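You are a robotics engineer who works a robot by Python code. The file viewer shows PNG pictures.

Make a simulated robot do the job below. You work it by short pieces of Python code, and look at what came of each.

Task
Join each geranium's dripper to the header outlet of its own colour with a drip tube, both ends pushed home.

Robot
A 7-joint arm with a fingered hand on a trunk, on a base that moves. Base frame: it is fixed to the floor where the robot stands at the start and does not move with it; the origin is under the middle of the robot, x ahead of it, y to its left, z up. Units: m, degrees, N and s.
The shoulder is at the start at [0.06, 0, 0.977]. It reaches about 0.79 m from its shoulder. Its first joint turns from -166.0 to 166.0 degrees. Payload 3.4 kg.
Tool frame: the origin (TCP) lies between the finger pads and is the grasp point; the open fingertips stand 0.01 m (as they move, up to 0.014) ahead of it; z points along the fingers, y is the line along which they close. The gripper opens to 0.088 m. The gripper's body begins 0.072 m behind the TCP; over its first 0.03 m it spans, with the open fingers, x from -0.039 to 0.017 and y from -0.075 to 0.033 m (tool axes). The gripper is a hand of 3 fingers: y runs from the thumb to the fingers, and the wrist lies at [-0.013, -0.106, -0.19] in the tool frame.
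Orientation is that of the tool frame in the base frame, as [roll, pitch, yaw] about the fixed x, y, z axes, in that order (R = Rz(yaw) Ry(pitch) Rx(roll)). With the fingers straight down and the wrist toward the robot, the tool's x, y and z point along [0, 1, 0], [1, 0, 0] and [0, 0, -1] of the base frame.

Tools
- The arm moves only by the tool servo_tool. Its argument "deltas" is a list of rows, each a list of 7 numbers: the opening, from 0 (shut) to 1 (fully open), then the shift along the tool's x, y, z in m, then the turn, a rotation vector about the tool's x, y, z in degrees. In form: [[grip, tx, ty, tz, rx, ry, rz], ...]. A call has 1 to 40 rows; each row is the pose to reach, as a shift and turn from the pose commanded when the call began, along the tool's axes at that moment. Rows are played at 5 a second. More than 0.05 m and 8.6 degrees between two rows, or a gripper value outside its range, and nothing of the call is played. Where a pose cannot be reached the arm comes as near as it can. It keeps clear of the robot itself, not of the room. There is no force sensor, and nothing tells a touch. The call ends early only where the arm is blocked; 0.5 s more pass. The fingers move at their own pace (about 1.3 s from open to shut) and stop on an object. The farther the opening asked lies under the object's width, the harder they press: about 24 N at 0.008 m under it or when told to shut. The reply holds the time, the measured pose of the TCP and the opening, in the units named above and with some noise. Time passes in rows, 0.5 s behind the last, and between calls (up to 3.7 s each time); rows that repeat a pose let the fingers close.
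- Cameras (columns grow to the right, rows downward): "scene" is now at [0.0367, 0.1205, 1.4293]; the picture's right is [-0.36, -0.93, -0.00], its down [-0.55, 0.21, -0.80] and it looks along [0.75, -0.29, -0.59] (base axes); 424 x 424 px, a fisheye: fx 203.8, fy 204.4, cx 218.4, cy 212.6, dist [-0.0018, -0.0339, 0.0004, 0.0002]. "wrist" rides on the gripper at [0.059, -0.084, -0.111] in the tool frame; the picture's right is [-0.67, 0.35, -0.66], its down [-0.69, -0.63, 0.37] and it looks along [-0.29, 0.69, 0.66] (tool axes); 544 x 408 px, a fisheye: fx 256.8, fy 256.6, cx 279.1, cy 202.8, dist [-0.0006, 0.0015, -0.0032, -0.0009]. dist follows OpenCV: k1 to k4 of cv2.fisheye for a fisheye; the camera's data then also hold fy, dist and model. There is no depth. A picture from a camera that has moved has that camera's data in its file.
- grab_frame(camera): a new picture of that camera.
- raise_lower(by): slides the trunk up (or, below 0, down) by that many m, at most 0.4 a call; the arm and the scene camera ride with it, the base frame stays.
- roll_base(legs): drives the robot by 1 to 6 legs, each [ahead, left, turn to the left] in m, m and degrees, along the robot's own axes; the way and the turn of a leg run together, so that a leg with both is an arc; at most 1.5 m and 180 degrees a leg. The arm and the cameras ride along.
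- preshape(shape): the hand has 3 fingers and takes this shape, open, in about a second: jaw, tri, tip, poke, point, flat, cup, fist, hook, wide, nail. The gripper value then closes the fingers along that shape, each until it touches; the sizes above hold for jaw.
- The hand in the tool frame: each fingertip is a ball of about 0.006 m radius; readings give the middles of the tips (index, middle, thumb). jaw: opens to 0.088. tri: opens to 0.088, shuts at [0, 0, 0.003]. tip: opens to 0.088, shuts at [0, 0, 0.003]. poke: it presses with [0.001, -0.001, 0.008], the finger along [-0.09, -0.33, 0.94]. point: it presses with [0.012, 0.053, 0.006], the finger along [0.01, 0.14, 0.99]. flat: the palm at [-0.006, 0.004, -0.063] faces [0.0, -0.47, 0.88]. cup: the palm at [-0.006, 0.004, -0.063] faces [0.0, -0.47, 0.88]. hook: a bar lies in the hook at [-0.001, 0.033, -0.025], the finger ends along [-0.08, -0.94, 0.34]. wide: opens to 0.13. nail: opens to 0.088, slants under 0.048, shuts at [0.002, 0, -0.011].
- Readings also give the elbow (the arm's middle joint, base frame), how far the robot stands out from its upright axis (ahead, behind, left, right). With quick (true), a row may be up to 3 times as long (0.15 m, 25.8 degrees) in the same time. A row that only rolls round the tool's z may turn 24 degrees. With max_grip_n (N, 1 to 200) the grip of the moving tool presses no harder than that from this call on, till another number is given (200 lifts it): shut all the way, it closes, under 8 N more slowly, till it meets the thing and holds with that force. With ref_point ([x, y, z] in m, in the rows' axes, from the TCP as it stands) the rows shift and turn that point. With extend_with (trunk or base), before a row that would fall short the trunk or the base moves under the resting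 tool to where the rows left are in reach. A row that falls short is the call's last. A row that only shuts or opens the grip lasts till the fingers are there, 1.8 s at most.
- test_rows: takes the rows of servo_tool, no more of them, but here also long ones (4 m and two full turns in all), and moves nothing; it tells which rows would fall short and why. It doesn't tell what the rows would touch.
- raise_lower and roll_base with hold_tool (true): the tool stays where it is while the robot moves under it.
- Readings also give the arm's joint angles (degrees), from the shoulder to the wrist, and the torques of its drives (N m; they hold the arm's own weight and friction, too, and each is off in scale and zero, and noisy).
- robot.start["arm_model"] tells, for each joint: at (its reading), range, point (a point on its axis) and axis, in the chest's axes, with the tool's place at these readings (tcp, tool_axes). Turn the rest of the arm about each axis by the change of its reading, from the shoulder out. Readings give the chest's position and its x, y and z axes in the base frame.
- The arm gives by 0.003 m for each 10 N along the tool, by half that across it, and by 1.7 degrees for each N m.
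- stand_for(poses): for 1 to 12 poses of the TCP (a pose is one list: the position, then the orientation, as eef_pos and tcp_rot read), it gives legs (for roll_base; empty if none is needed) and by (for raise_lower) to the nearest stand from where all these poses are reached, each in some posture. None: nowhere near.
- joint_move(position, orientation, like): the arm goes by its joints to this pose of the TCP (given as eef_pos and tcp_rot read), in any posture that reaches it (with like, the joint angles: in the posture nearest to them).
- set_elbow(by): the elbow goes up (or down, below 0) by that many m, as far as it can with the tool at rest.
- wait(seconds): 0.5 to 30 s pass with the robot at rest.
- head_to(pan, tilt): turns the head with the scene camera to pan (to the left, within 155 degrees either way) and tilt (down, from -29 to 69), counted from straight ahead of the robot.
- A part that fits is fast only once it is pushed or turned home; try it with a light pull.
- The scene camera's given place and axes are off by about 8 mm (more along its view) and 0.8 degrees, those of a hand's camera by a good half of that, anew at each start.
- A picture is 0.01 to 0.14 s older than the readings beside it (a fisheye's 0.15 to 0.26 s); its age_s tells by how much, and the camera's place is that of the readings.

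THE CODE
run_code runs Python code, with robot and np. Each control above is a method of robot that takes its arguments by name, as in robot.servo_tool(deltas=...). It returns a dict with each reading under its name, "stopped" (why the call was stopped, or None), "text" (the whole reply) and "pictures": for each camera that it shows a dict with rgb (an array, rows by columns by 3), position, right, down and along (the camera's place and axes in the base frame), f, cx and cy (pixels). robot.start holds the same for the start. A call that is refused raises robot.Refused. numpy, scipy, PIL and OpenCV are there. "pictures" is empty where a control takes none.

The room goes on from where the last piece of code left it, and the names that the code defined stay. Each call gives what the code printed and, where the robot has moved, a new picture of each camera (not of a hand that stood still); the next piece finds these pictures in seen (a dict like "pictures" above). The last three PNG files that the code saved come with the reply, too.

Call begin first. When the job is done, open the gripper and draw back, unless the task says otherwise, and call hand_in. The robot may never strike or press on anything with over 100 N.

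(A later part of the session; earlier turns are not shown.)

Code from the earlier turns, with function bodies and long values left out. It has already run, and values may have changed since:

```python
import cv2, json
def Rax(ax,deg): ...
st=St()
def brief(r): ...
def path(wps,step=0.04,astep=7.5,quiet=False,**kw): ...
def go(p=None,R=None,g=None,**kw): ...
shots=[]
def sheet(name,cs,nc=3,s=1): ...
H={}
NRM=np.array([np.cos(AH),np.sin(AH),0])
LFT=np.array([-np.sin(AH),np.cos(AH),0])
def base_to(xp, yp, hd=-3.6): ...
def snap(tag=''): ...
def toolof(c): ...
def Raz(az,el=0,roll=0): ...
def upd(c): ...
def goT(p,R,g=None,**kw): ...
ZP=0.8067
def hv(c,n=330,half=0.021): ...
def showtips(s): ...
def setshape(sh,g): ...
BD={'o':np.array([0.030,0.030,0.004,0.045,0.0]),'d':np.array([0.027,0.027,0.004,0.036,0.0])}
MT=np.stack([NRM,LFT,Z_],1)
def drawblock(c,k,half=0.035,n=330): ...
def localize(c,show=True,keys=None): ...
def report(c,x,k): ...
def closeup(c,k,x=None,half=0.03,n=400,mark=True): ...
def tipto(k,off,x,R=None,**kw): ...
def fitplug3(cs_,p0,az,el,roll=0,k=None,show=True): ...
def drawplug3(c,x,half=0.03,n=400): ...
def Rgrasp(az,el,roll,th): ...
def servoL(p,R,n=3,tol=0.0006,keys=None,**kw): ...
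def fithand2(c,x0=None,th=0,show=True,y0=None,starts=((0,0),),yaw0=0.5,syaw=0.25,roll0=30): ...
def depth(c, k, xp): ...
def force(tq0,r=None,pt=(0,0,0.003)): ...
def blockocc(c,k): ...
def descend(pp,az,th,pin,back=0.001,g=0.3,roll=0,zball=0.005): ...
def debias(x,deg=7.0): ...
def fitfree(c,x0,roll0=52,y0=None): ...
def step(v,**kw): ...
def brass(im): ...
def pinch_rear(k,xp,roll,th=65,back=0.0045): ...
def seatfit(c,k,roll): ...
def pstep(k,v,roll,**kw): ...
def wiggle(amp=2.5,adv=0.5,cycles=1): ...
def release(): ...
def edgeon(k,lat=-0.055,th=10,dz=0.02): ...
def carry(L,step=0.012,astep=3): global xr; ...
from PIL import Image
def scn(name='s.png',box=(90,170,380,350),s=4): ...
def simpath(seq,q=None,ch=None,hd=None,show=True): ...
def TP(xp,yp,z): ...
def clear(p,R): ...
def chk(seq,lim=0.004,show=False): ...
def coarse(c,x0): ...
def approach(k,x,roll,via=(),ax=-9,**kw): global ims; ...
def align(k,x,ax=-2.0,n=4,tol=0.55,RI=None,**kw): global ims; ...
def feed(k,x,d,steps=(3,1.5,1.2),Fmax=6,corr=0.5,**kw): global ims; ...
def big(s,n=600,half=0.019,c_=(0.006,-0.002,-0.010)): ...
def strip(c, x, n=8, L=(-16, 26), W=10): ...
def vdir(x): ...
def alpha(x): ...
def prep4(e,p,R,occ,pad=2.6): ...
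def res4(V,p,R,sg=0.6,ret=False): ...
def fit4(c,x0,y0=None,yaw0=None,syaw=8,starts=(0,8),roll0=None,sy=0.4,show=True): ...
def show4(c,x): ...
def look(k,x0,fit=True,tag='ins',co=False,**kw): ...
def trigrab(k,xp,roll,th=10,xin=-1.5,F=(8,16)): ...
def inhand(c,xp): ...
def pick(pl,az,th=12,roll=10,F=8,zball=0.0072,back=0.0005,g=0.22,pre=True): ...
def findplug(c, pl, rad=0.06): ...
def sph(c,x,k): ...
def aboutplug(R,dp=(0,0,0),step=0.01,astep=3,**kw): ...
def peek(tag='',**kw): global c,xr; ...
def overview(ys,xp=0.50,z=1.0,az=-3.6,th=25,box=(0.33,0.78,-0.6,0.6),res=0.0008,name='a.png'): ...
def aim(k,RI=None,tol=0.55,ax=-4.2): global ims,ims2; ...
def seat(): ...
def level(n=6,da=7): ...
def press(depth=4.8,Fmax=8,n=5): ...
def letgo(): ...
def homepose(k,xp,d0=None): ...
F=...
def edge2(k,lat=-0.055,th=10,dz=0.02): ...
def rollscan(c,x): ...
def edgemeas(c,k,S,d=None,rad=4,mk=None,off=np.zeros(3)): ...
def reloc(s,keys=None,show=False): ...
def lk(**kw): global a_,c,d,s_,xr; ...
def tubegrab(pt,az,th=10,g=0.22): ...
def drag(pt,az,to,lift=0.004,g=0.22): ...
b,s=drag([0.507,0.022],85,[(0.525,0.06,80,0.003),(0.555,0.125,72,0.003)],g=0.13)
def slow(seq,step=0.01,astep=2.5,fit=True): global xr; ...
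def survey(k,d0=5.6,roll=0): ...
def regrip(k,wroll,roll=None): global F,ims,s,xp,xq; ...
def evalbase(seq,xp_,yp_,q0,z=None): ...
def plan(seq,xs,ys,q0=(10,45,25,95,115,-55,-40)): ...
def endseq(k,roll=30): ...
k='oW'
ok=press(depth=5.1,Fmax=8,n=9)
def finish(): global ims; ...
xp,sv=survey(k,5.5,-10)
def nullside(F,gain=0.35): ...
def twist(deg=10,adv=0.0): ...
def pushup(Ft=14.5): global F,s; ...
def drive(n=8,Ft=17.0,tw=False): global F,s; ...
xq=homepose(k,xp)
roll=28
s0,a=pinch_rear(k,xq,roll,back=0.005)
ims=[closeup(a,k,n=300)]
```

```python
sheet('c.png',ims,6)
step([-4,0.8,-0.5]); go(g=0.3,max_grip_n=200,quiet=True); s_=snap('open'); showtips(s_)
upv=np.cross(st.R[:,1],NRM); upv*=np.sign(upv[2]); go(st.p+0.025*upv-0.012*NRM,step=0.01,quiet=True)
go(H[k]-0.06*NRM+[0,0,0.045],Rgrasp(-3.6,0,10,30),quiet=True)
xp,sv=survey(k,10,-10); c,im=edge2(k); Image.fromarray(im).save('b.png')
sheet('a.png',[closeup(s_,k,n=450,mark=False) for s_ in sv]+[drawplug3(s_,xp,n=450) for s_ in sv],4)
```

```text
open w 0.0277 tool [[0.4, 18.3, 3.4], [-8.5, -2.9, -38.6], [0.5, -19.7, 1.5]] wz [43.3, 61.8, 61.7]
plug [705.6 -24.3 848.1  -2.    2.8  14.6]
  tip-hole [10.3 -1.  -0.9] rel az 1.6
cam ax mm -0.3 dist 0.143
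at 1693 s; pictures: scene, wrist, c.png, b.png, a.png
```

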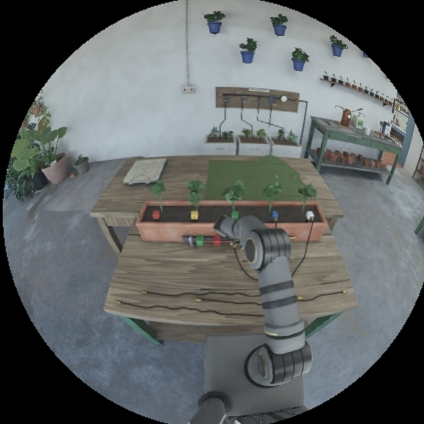

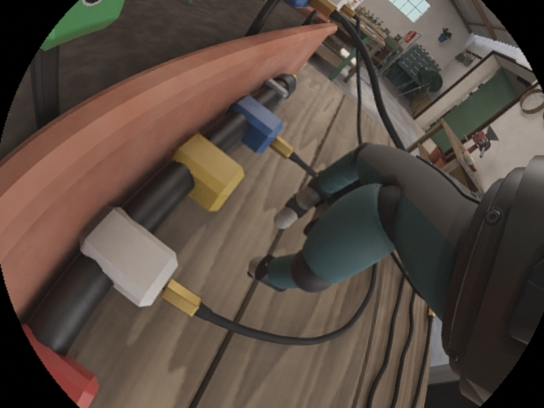

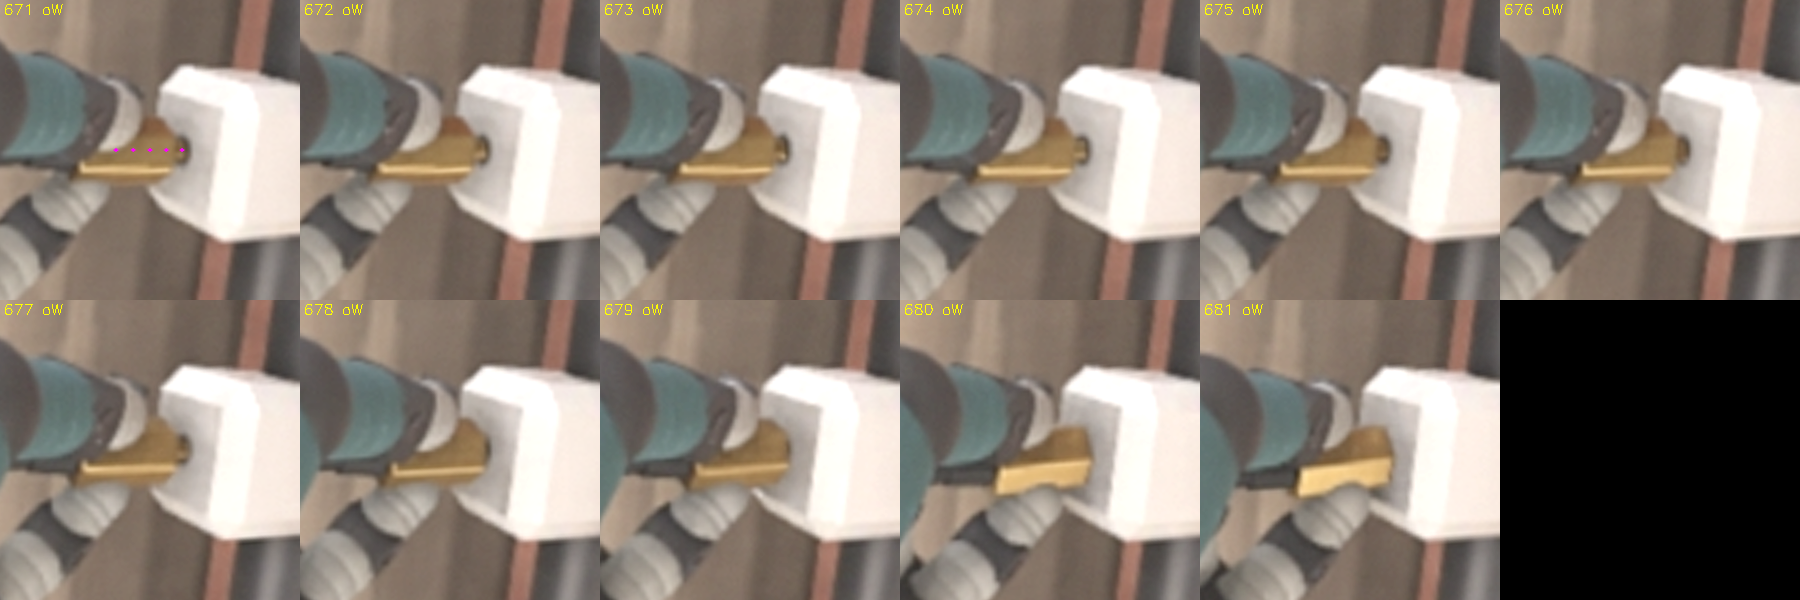

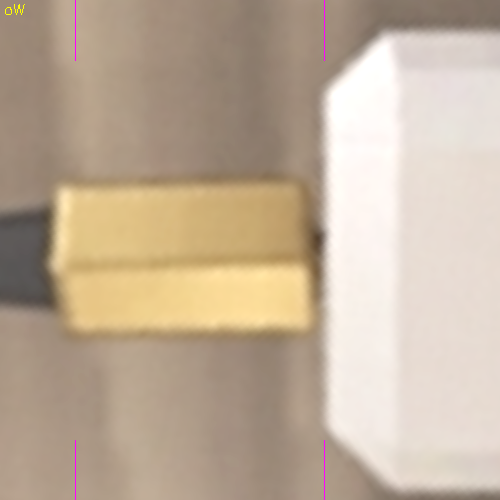

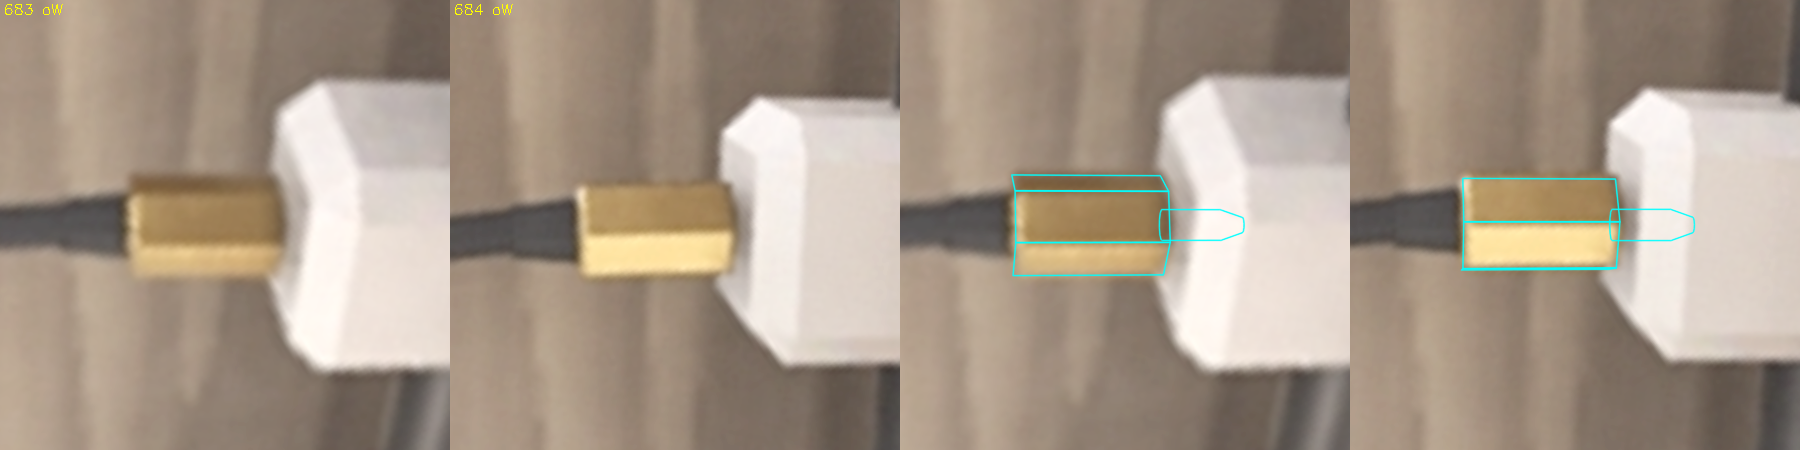

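```python
def nullside(F,gain=0.35):
    m=((toolof(shots[-1])[0]-st.pa)@MT*1e3) if shots[-1]['tag']=='push' else np.zeros(3)
    return [0,round(float(np.clip(-0.4*m[1],-0.6,0.6)),2),round(float(np.clip(-gain*F[2]-0.25*m[2],-0.6,0.6)),2)]
def repush(xp,back=0.005,n=5,tw=True,dz=-0.0007):
    global xq,ims
    xq=homepose(k,xp); e=(xq[:3]/1e3-H[k])@MT; e[2]=dz; e[1]=np.clip(e[1],-0.0008,0.0008); xq[:3]=(H[k]+MT@e)*1e3; roll=(xp[5]+30+10)%60-10; print('roll',roll)
    p_=H[k]-0.06*NRM+[0,0,0.05]; chk([(p_,Rgrasp(-3.6,0,roll/2,45)),(H[k]-0.012*NRM,Rgrasp(-3.6,0,roll,65))],0.0)
    go(p_,Rgrasp(-3.6,0,roll/2,45),quiet=True)
    if st.last['shape']!='tip': setshape('tip',0.25)
    s0,a=pinch_rear(k,xq,roll,back=back); ims=[closeup(a,k,n=300)]; st.s0=e[0]*1e3+21-0.6; pushup()
    return drive(n,tw=tw)
def wrapup():
    release(); go(H[k]-0.06*NRM-0.02*LFT+[0,0,0.045],Rgrasp(-3.6,0,0,30),quiet=True)
    c,im=edge2(k); Image.fromarray(im).save('b.png')
ok=repush(xp); print(ok); sheet('a.png',ims,6); wrapup()
```

```text
roll 44.63729409705783
  servo err [-0.9  2.5 -1. ] [ 0.04  0.16 -0.16]
  servo err [ 0.6 -1.7  0.5] [-0.46  0.11  0.41]
  servo err [ 0.3 -0.3  0.5] [ 0.05  0.2  -0.03]
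grip w 0.0133 tool [[1.1, 8.9, 2.1], [-6.5, -1.7, -49.1], [1.3, -10.8, 2.0]] wz [42.8, 61.0, 56.9]
grip w 0.0097 tool [[1.6, 9.4, 2.0], [-6.9, -2.0, -50.1], [1.0, -10.0, 1.6]] wz [43.3, 61.6, 56.7]
F [ 1.8 -0.5 -0.8]
691 [2.0, -0.0, -0.0] depth,yaw [ 9.9 -2.7] moved [ 0.3  0.1 -0.1] F [ 4.9  0.4 -1.3] [[1.6, 9.4, 2.0], [1.0, -10.0, 1.6]]
692 [2.0, -0.06, 0.47] depth,yaw [ 9.9 -1.8] moved [ 0.9 -0.3  0.3] F [ 8.9 -0.1 -0.9] [[1.6, 9.4, 2.0], [0.4, -8.8, 2.1]]
693 [2.0, 0.13, 0.22] depth,yaw [10.  -1.5] moved [ 1.4 -0.4  0.6] F [11.2  0.8 -0.7] [[1.6, 9.4, 2.0], [-0.9, -9.9, 0.8]]
694 [1.5, 0.16, 0.12] depth,yaw [10.3 -2.1] moved [ 1.9 -0.3  0.8] F [13.   2.1 -0.5] [[1.6, 9.4, 2.0], [-0.9, -9.9, 0.8]]
695 [1.5, 0.11, -0.03] depth,yaw [10.2 -0.6] moved [ 2.2 -0.6  0.9] F [14.9  2.2 -2.9] [[1.6, 9.4, 2.0], [-0.9, -9.9, 0.8]]
696 [0, 0, 0] depth,yaw [10.7 -1.1] moved [ 3.1 -0.8  1.2] F [14.2  1.7 -2.7] [[2.2, 9.2, 2.3], [-2.0, -9.6, 0.6]]
697 [0, 0, 0] depth,yaw [10.9 -0.4] moved [ 4.9 -1.2  2.2] F [13.4  3.5 -1.5] [[1.7, 6.7, 2.4], [-4.7, -8.9, 0.8]]
698 [0, 0, 0] depth,yaw [11. -0.] moved [ 5.6 -1.3  2.4] F [16.6  3.3 -2.2] [[1.7, 6.7, 2.4], [-6.2, -8.6, 0.8]]
699 [0, 0, 0] depth,yaw [10.9  1.2] moved [ 7.1 -2.1  2.5] F [14.7  5.4 -2.1] [[1.6, 6.1, 2.6], [-9.3, -8.7, 1.2]]
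True
cam ax mm -0.4 dist 0.142
at 1730 s; pictures: scene, wrist, a.png, b.png
```

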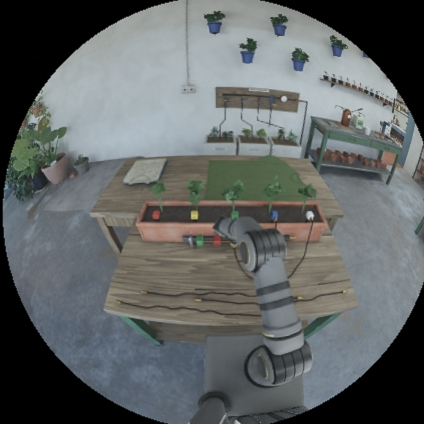

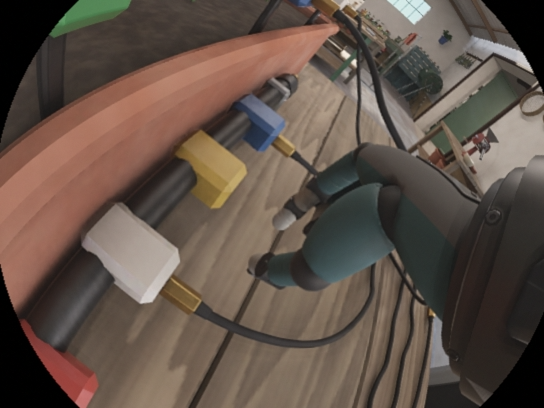

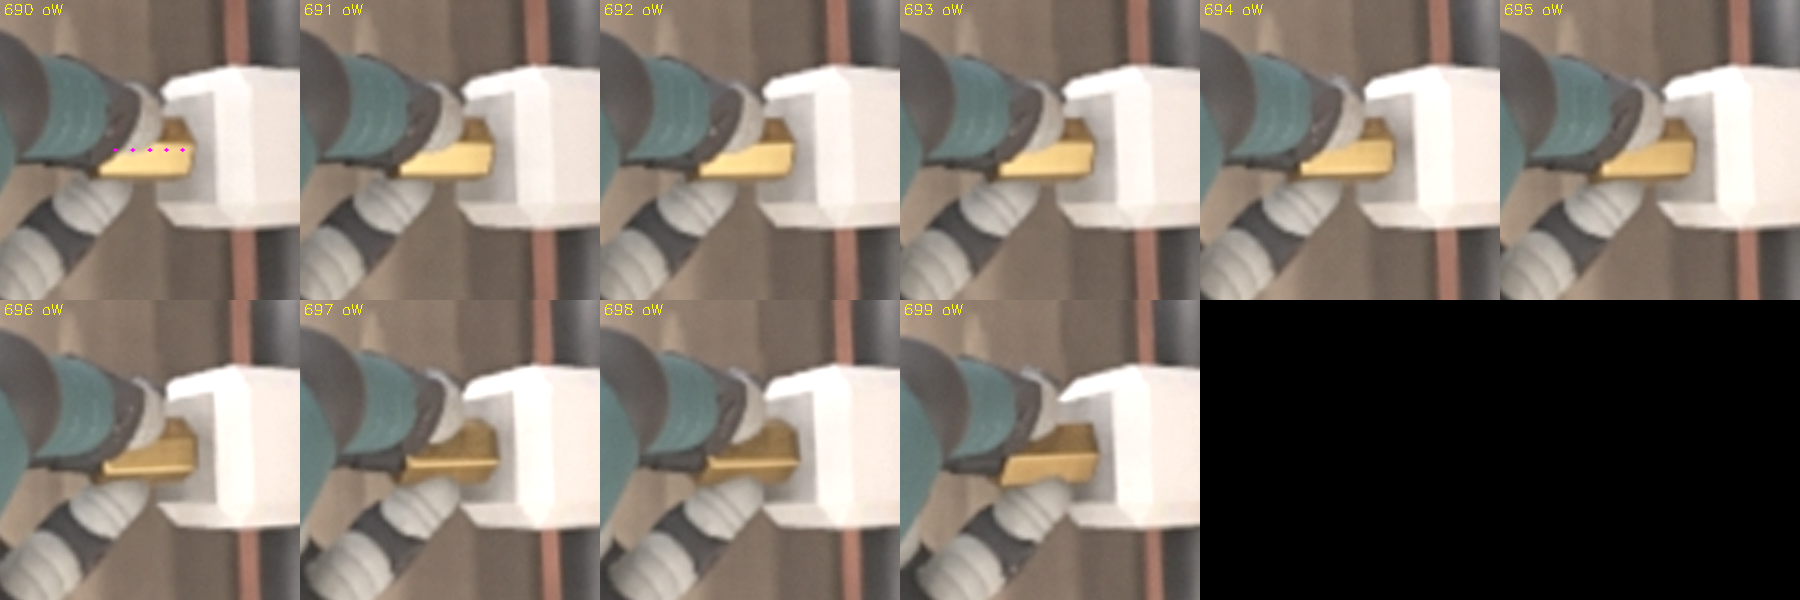

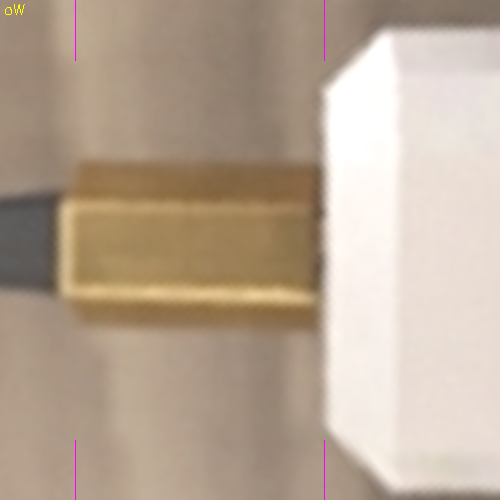

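```python
go(TP(0.62,0.05,0.98),Rgrasp(10,0,10,12),quiet=True); setshape('nail',0.25)
pl=np.array([0.497,0.378,ZP]); az=87
seq=[(pl+[0,0,0.05],Rgrasp(az,0,0,12)),(pl-[0,0,0.01],Rgrasp(az,0,10,12)),(TP(0.60,0.47,0.86),Rgrasp(30,0,10,12))]+endseq('dR')
plan(seq,(0.125,),(0.22,0.27,0.32,0.37))
print('unflipped'); plan(seq,(0.125,),(0.27,0.32,0.37,0.45),q0=(-10,40,0,120,-60,30,110))
```

```text
0.125 0.22 (0, 30, np.float64(1004.7)) j4 [146, 136, 95, 12, 2, 2] j6 [-37, -31, -52, -101, -115, -115]
0.125 0.27 (0, 12, np.float64(973.4)) j4 [147, 140, 104, 14, 2, 98] j6 [-36, -31, -46, -98, -115, 12]
0.125 0.32 (4, 26, np.float64(83.3)) j4 [147, 143, 111, 41, 78, 103] j6 [-34, -29, -40, -87, -71, -32]
0.125 0.37 (3, 23, np.float64(90.8)) j4 [147, 144, 117, 50, 84, 106] j6 [-30, -26, -34, -81, -65, -27]
unflipped
0.125 0.27 (0, 30, np.float64(963.7)) j4 [147, 140, 104, 14, 2, 98] j6 [37, 31, 48, 98, 115, 37]
0.125 0.32 (0, 4, np.float64(82.9)) j4 [147, 143, 111, 41, 78, 103] j6 [36, 32, 52, 92, 79, 4]
0.125 0.37 (0, 29, np.float64(90.4)) j4 [147, 144, 117, 50, 84, 106] j6 [32, 29, 61, 92, 82, 91]
0.125 0.45 (0, 17, np.float64(33.6)) j4 [147, 140, 122, 57, 88, 108] j6 [18, 17, 56, 88, 77, 81]
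at 1735 s; pictures: scene, wrist
```

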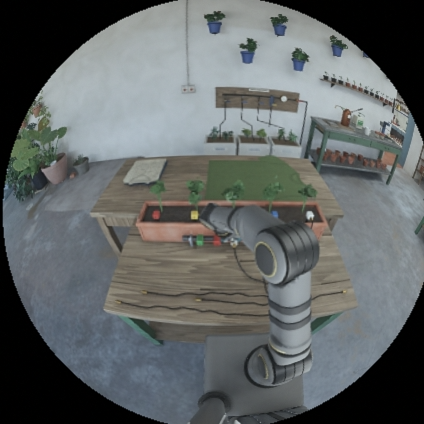

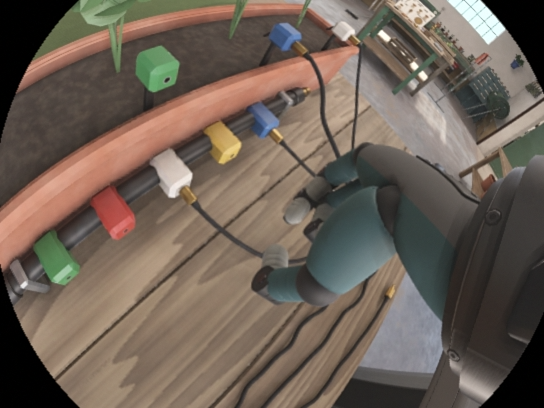

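```python
seq=[(pl+[0,0,0.05]-0.04*Raz(az)[:,0],Rgrasp(az,0,0,12)),(pl-[0,0,0.01],Rgrasp(az,0,10,12)),(TP(0.55,0.45,0.82),Rgrasp(45,0,10,12)),(TP(0.63,0.42,0.80),Rgrasp(0,0,10,12))]
plan(seq,(0.06,0.10),(0.10,0.18,0.26))
```

```text
0.06 0.1 (5, 26, np.float64(34.3)) j4 [123, 107, 71, 7] j6 [-33, -26, -55, -85]
0.06 0.18 (21, 22, np.float64(0.1)) j4 [133, 119, 91, 39] j6 [-30, -22, -43, -73]
0.06 0.26 (13, 21, np.float64(0.1)) j4 [140, 127, 104, 64] j6 [-27, -21, -32, -60]
0.1 0.1 (17, 30, np.float64(4.6)) j4 [130, 114, 81, 19] j6 [-37, -30, -55, -84]
0.1 0.18 (13, 28, np.float64(0.1)) j4 [141, 126, 100, 60] j6 [-34, -28, -44, -69]
0.1 0.26 (5, 27, np.float64(11.9)) j4 [147, 135, 113, 78] j6 [-32, -27, -35, -59]
at 1735 s; pictures: none, as the robot has not moved
```

```python
def rebase(xp_,yp_):
    r=base_to(xp_,yp_); st.dp=np.zeros(3); st.dR=np.eye(3); st.corr=np.zeros(3); return r
go(TP(0.58,0.10,1.0),Rgrasp(40,0,10,12),quiet=True)
rebase(0.09,0.19)
go(pl-0.04*Raz(az)[:,0]+[0.03,0,0.10],Rgrasp(75,0,0,12),quiet=True)
xr,azp=pick(pl,az,th=12,back=0.001,zball=0.0066)
ims=[]
slow([(TP(0.52,0.455,0.82),Rgrasp(60,0,10,12)),(TP(0.58,0.47,0.82),Rgrasp(25,0,10,12)),(TP(0.635,0.43,0.815),Rgrasp(-10,0,10,12))],fit=False)
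def laydown():
    upd(snap()); goT([st.p[0]+st.dp[0],st.p[1]+st.dp[1],0.7985],st.dR@st.R,step=0.004,quiet=True); s=snap('low'); showtips(s)
    go(g=0.27,max_grip_n=200,quiet=True); p_=st.p.copy(); go(st.p+[0,0,0.03],step=0.01,quiet=True); return p_
p_=laydown()
go(p_-0.05*st.R[:,0]*[1,1,0]+[0,0,0.08],quiet=True); c1=snap('ov'); sheet('b.png',ims,3); sc=scn()
pl,az=findplug(c1,p_,0.06)
```

```text
base [0.1018, 0.188, -3.0] table frame 0.08979450328248713 0.19402109983259916 None chest [0.1028, 0.1856, 1.1177]
plug [495.3 377.4 806.7  83.4]
  servo err [-0.4  0.5  1.4] [ 0.04  0.26 -0.32] read [-0.6  0.9  0.6]
  servo err [-0.8 -1.2  0.3] [-0.06 -0.33  0.17] read [-0.9  0.2 -1.3]
down w 0.0199 tool [[1.8, 14.4, -10.6], [-7.3, -2.2, -40.3], [1.0, -16.5, -12.0]] wz [4.1, 33.7, 10.6]
   lag [ 2.2 -1.   0.9] F [-2.4 -1.1 -5.8]
grip w 0.0099 tool [[2.7, 9.1, -12.2], [-7.8, -2.0, -50.5], [2.1, -11.0, -12.3]] wz [6.9, 43.6, 10.4]
lift w 0.0077 tool [[2.9, 8.9, -10.1], [-8.4, -3.3, -46.8], [0.8, -12.3, -11.2]] wz [6.3, 41.5, 10.7]
lift w 0.0084 tool [[3.3, 7.8, -11.1], [-7.9, -3.3, -45.8], [1.4, -11.7, -10.4]] wz [29.3, 62.4, 31.7]
  708 lift c [ 2.8 -1.9 -7.5] pitch,yaw,roll [12.  -2.3 54.6] alpha 13.9 cost 57.0
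low w 0.0067 tool [[3.6, 9.1, -10.2], [-7.9, -3.3, -45.8], [1.5, -11.5, -11.5]] wz [8.8, 42.9, 13.1]
[([0.667, 0.396], 19, 590)]
at 1770 s; pictures: scene, wrist, a.png, b.png, s.png
```

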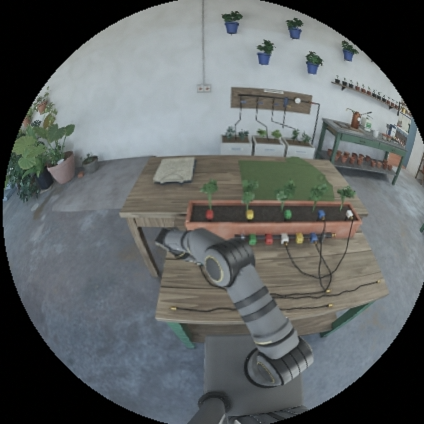

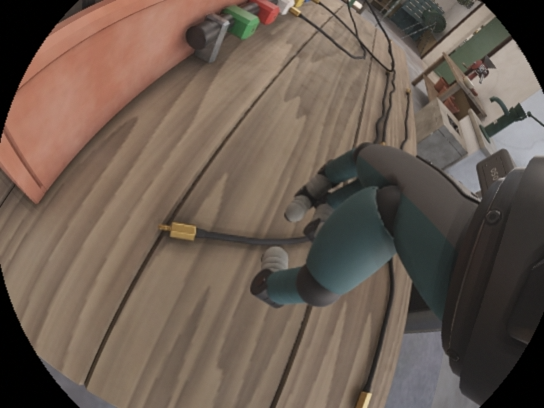

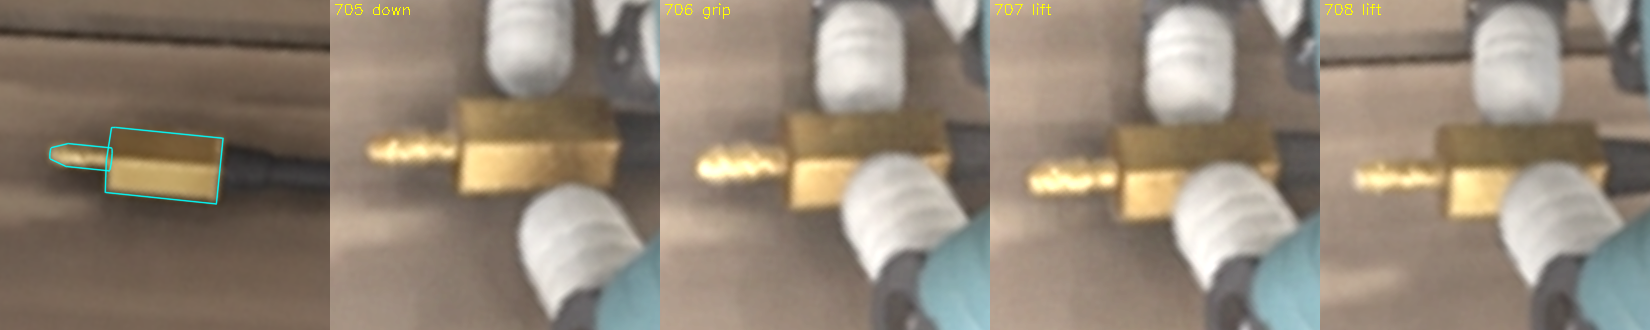

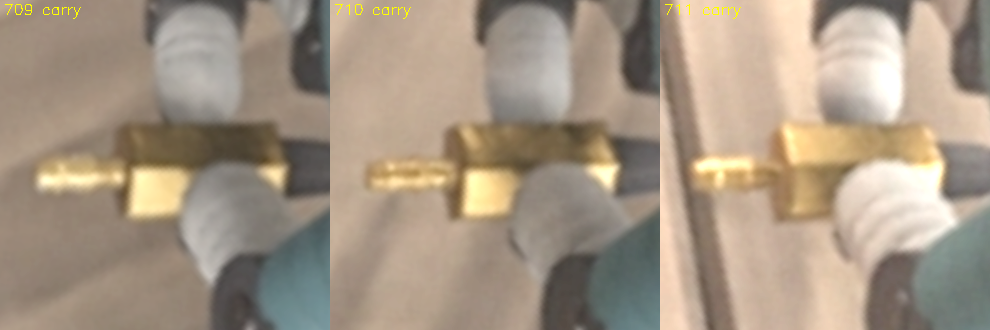

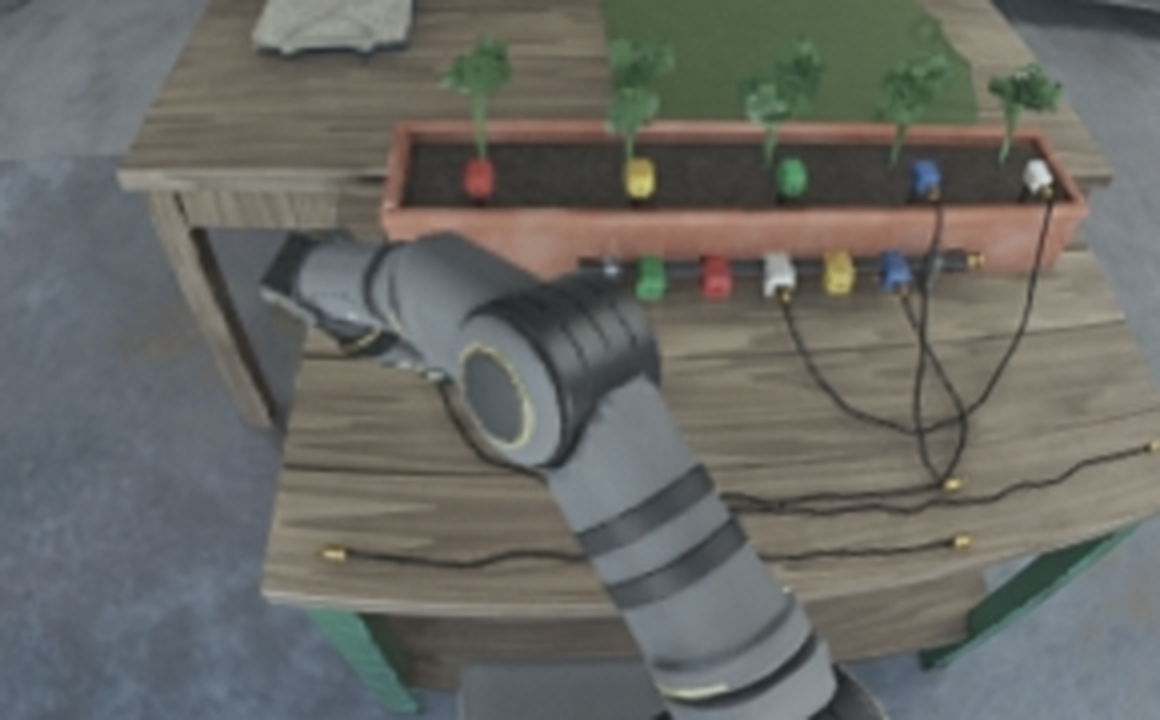

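```python
go(TP(0.55,0.25,0.95),Rgrasp(10,0,10,12),quiet=True)
rebase(0.125,0.45); brief(st.last)
seq=[(pl+[0,0,0.05]-0.04*Raz(az)[:,0],Rgrasp(az,0,0,12)),(pl-[0,0,0.01],Rgrasp(az,0,10,12))]+endseq('dR'); o=simpath(seq)
xr,azp=pick(pl,az,th=12,back=0.001,zball=0.0066)
c=shots[-1]; st.roll0=rollscan(c,xr); xr[5]=st.roll0; xr=fit4(c,xr,yaw0=0,syaw=4)
ims=[]; k='dR'; st.yaw0=0; st.tq0=None
slow([(TP(0.665,0.43,0.86),Rgrasp(14,0,10,12)),(TP(0.69,0.41,0.91),Rgrasp(6,0,7,9)),(TP(0.722,0.381,0.958),Rgrasp(-3.6,0,3,5))])
sheet('b.png',ims,5)
```

```text
base [0.1607, 0.44, -3.6] table frame 0.13275506666552536 0.44922219699680016 None chest [0.1577, 0.4406, 1.1198]
t 1774.3 pos [0.6192 0.4674 0.9548] rpy [-169.5, -12.0, 7.3] w 0.0243 err mm [0. 0. 0.] deg [0. 0. 0.] q [-2.5, 18.7, 18.0, 118.9, 131.0, -47.2, -43.3] stop None
[0.629 0.383 0.857] margin 24.2 err mm 0.0 [ -6.  35.   2. 123.  90. -34. -18.]
[0.667 0.396 0.797] margin 31.7 err mm 0.1 [ -1.  49.   5. 107.  98. -26. -28.]
[0.771 0.332 0.963] margin 34.9 err mm 0.1 [  3.  55.  13.  59. 129. -73. -65.]
[0.739 0.335 1.005] margin 37.3 err mm 0.1 [  4.  34.  11.  90. 123. -57. -45.]
[0.777 0.333 0.97 ] margin 37.7 err mm 0.1 [  0.  35.  -2. 109.  53. -24.  68.]
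plug [666.3 394.8 806.7  16.9]
  servo err [-0.4  0.2  1.7] [ 0.06 -0.05  0.29] read [0.3 1.4 1.6]
  servo err [-0.9  1.4  0.1] [ 0.1  -0.04 -0.26] read [-1.5  1.5 -1.3]
down w 0.0197 tool [[1.3, 14.8, -11.2], [-7.6, -2.8, -40.3], [1.9, -15.8, -11.7]] wz [5.6, 34.7, 11.2]
   lag [-0.6 -1.3  1.8] F [-0.5  0.4 -2.2]
grip w 0.0082 tool [[3.0, 7.6, -11.5], [-6.3, -2.2, -47.8], [2.1, -12.0, -12.3]] wz [7.1, 41.9, 10.9]
lift w 0.007 tool [[3.7, 7.7, -9.6], [-7.4, -2.4, -46.8], [2.6, -12.4, -11.1]] wz [7.9, 43.2, 12.4]
lift w 0.0069 tool [[2.7, 8.0, -9.9], [-7.4, -2.4, -46.8], [2.6, -12.4, -11.1]] wz [28.0, 63.4, 32.6]
  722 lift c [ 4.8 -2.2 -7.2] pitch,yaw,roll [ 5.5 -4.8 41.1] alpha 19.9 cost 103.3
rollscan [ 93.5  95.1 101.9 104.7 101.9 100.2]
  722 lift c [ 4.4 -2.3 -7.1] pitch,yaw,roll [ 6.6 -3.7 64.9] alpha 18.4 cost 93.8
  723 carry c [ 4.  -1.7 -6.5] pitch,yaw,roll [ 6.5 -3.3 60.1] alpha 18.3 cost 72.6
    w 0.0069 az,el [20.  6.]
  724 carry c [ 3.8 -1.6 -6.4] pitch,yaw,roll [ 5.6 -3.2 63.3] alpha 19.0 cost 72.8
    w 0.0068 az,el [12.  4.]
  725 carry c [ 3.7 -1.5 -6.4] pitch,yaw,roll [ 2.3 -3.3 64.3] alpha 21.7 cost 66.5
    w 0.0068 az,el [3. 3.]
at 1794 s; pictures: scene, wrist, a.png, b.png
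```

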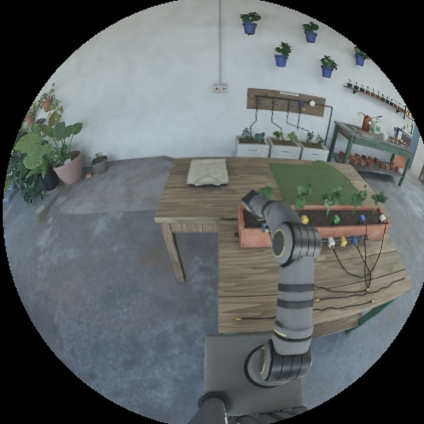

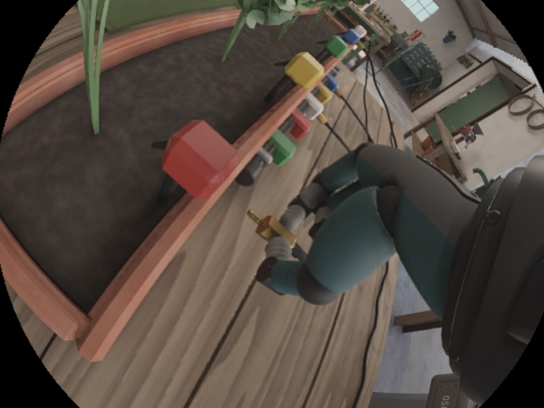

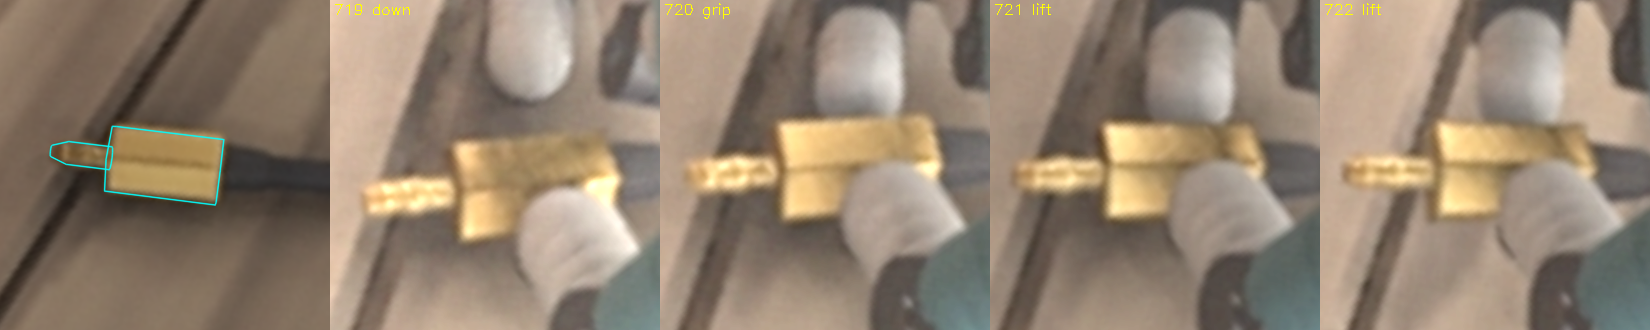

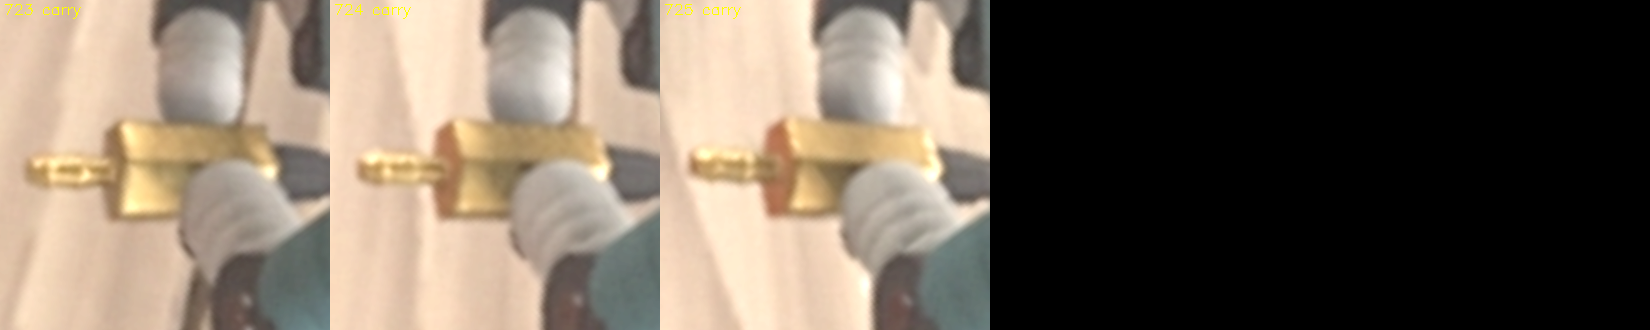

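```python
ims=[];ims2=[]; st.roll0=xr[5]; n1=len(shots)
ok=aim(k,tol=0.6); print(ok)
E=[(toolof(s_)[0]-s_['tp'])@MT*1e3 for s_ in shots[n1:]]; print('true-read',np.round(E,1).tolist(),np.mean(E,0).round(1))
sheet('a.png',ims+[cv2.resize(drawblock(shots[-1],k),(300,300))],4); sheet('c.png',ims2[-2:],2)
```

```text
726 ins c [ 3.7 -1.4 -6.3] pitch,yaw,roll [ 2.  -3.6 64.3] alpha 22.0 cost 70.7
 tip-hole (ax,left,up) [-20.6   1.2  -4.6] plug az,el [3.3 3.2]
   sphere [-22.6   1.1  -4.7] w 0.0068 F [ 0.1  0.  -0.4]
  727 ins c [ 3.7 -1.5 -6.4] pitch,yaw,roll [ 2.4 -3.1 63.2] alpha 21.4 cost 78.1
 tip-hole (ax,left,up) [-6.9 -0.4  0.1] plug az,el [3.  2.7]
   sphere [-8.9 -0.5  0.1] w 0.0068 F [0.1 0.1 0.3]
  728 ins c [ 3.7 -1.4 -6.4] pitch,yaw,roll [ 1.8 -4.1 63.1] alpha 22.5 cost 77.5
 tip-hole (ax,left,up) [-2.6 -0.2  0.3] plug az,el [3.8 3.4]
   sphere [-4.6 -0.3  0.1] w 0.0068 F [0.  0.1 0.5]
True
true-read [[0.7, -1.1, -0.4], [0.9, -1.3, -1.0], [0.1, -0.7, 0.2]] [ 0.6 -1.  -0.4]
at 1798 s; pictures: scene, wrist, a.png, c.png
```

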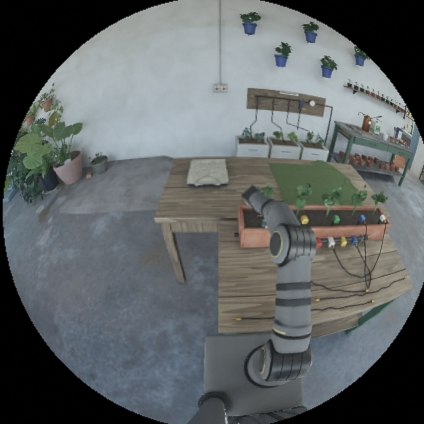

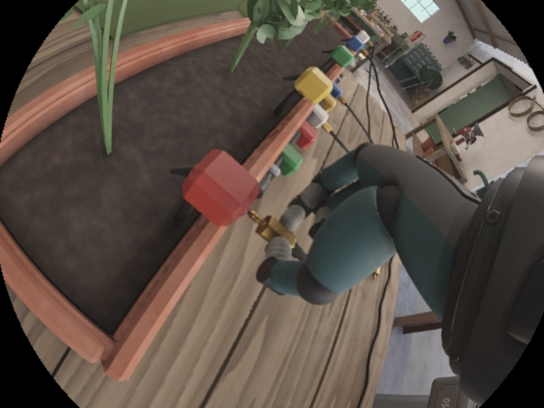

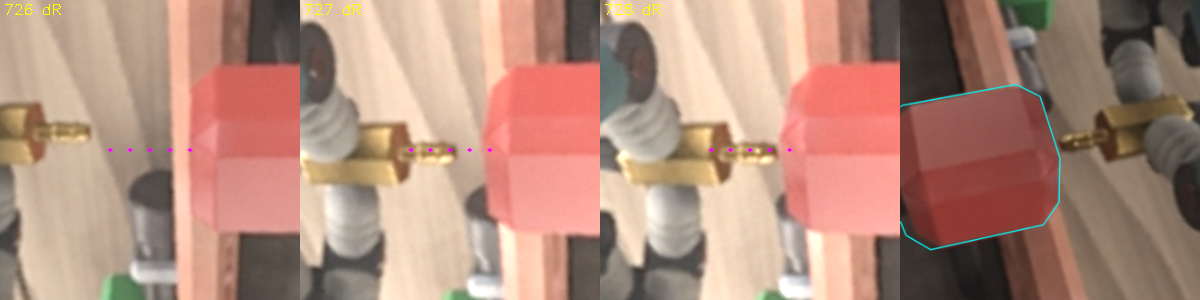

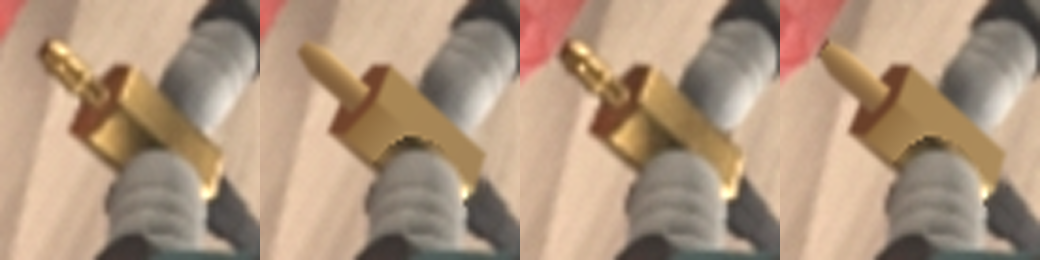

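```python
ims=[];ims2=[]; st.Fg=8
ok=seat(); print(ok)
if ok: ok=press(depth=5.1,Fmax=8,n=10); print(ok)
sheet('a.png',ims,6)
```

```text
729 ins c [ 3.4 -1.5 -6.3] pitch,yaw,roll [ 1.8 -4.9 63.6] alpha 23.1 cost 70.5
 tip-hole (ax,left,up) [-0.2  0.1  0.4] plug az,el [4.7 3.5]
   sphere [-2.2 -0.1  0.2] w 0.0066 F [ 1.5 -0.   0.5]
  730 ins c [ 2.  -1.9 -6.4] pitch,yaw,roll [ 0.7 -3.7 60. ] alpha 23.8 cost 61.8
 tip-hole (ax,left,up) [-0.2 -0.2  0.3] plug az,el [3.5 4.5]
   sphere [-2.2 -0.3  0.2] w 0.0066 F [ 1.6 -0.2  0.6]
False
at 1801 s; pictures: scene, wrist, a.png
```

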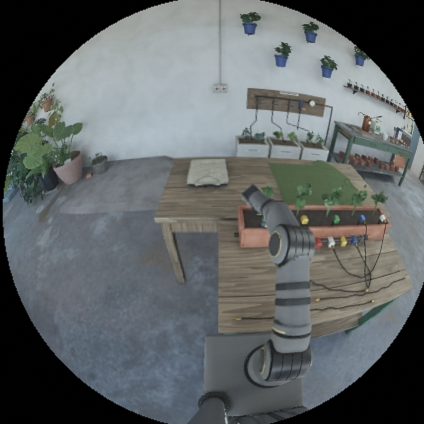

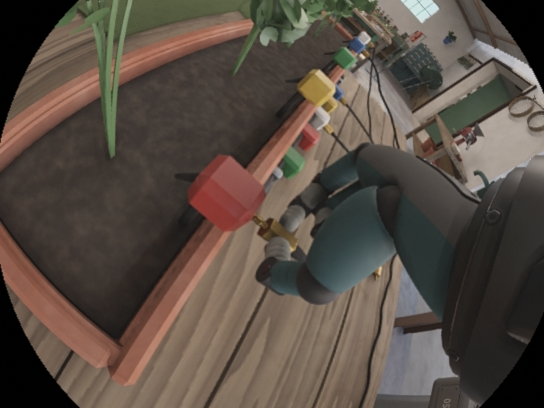

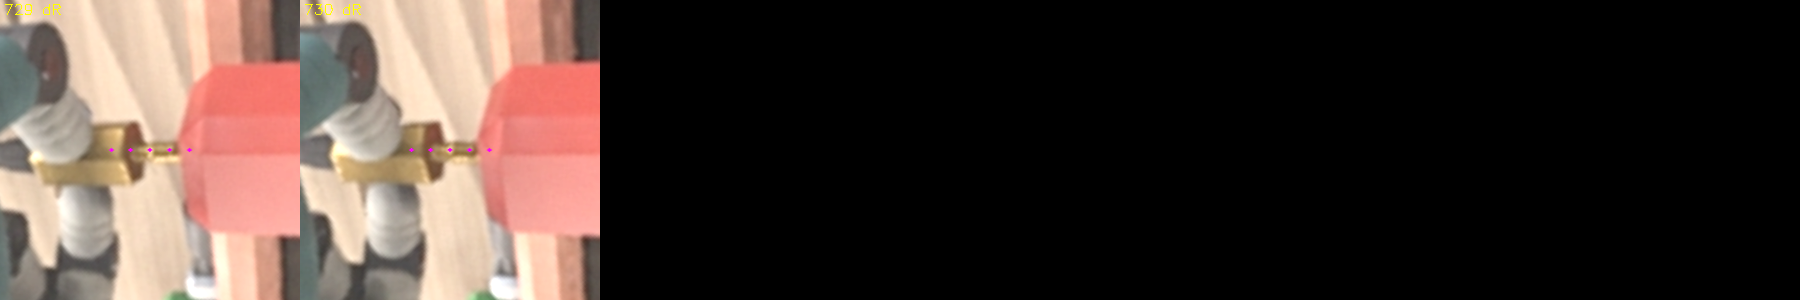

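```python
def probe(off,k_ax=-3.6):
    # aim the tip's ball at off (left, up) and try the mouth
    global ims
    for i in range(3):
        e_=s_-[k_ax,off[0],off[1]]
        if i and max(abs(e_[1]),abs(e_[2]))<0.45: break
        if i==0: step([-e_[0]-1.0 if c['F'][0]>0.9 else -e_[0],0,0]); step([0,-e_[1],-e_[2]])
        else: step(-e_*0.65)
        lk()
    st.tq0=st.last['joint torques']; x0=xr[0]
    step([-1.9-s_[0],-0.4*(s_[1]-off[0]),-0.4*(s_[2]-off[1])]); lk()
    step([min(-0.6-s_[0],1.4),0,0]); lk()
    return s_[0]>-1.3
ims=[]; ok=probe([-1.2,-1.3]); print(ok)
sheet('a.png',ims,6)
```

```text
731 ins c [ 2.6 -2.3 -6.6] pitch,yaw,roll [-3.3 -2.8 57.1] alpha 26.1 cost 45.3
 tip-hole (ax,left,up) [-1.5 -1.4  0.8] plug az,el [2.3 8.3]
   sphere [-3.4 -1.4  0.5] w 0.0071 F [-0.1 -0.   0.1]
  732 ins c [ 2.5 -1.8 -6.5] pitch,yaw,roll [-4.4 -0.9 59.5] alpha 25.7 cost 45.8
 tip-hole (ax,left,up) [-2.4 -2.2 -0.5] plug az,el [0.3 9.4]
   sphere [-4.4 -2.2 -0.8] w 0.0069 F [ 0.  0. -0.]
  733 ins c [ 2.6 -1.4 -6.2] pitch,yaw,roll [-7.5 -3.4 62.6] alpha 29.6 cost 50.7
 tip-hole (ax,left,up) [-1.4 -1.2  0.7] plug az,el [ 2.7 12.6]
   sphere [-3.4 -1.3  0.3] w 0.0068 F [ 0.1 -0.   0. ]
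  734 ins c [ 1.  -1.7 -1.3] pitch,yaw,roll [-14.9   6.7  61.5] alpha 28.2 cost 44.5
 tip-hole (ax,left,up) [-2.6 -4.7 -2.9] plug az,el [-8.2 19.3]
   sphere [-4.5 -4.4 -3.6] w 0.0069 F [0.8 0.2 0.6]
  735 ins c [-0.1 -1.8 -0.5] pitch,yaw,roll [-16.4   8.3  61.1] alpha 28.4 cost 44.9
 tip-hole (ax,left,up) [-3.1 -4.7 -3. ] plug az,el [-10.1  20.7]
   sphere [-4.9 -4.4 -3.7] w 0.0069 F [1.4 0.2 0.8]
False
at 1808 s; pictures: scene, wrist, a.png
```

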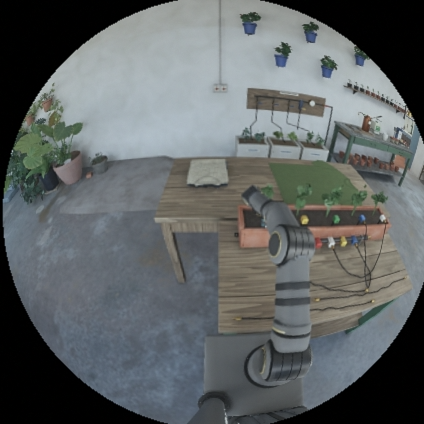

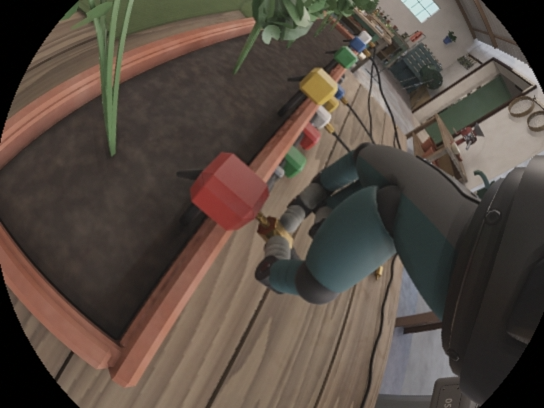

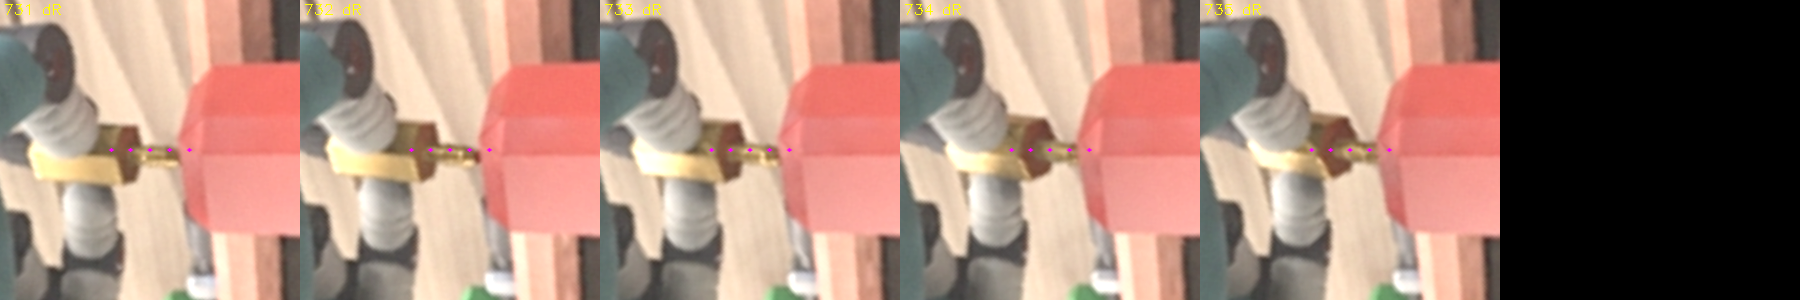

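```python
print(BD)
print(len(ims)); sheet('a.png',ims[-15:],5); sheet('b.png',ims2[-6:],3)
step([-5,0,0]); c=snap('back'); localize(c); upd(c); showtips(c)
sheet('c.png',[closeup(c,k,n=500),hv(c,n=500),drawblock(c,k,n=500)],3)
```

```text
{'o': array([0.0322, 0.0321, 0.0051, 0.045 , 0.0002]), 'd': array([0.0281, 0.0278, 0.005 , 0.036 , 0.0001])}
5
 loc {'dR': 56, 'dY': 34} corr [ 1.05 -1.32  0.01 -0.05  0.02  0.05] sd [0.23 0.2  0.38] med 0.15
back w 0.0069 tool [[3.0, 8.7, -10.9], [-6.3, -1.8, -46.5], [3.0, -12.1, -11.0]] wz [169.0, 204.2, 170.2]
at 1809 s; pictures: scene, wrist, a.png, b.png, c.png
```

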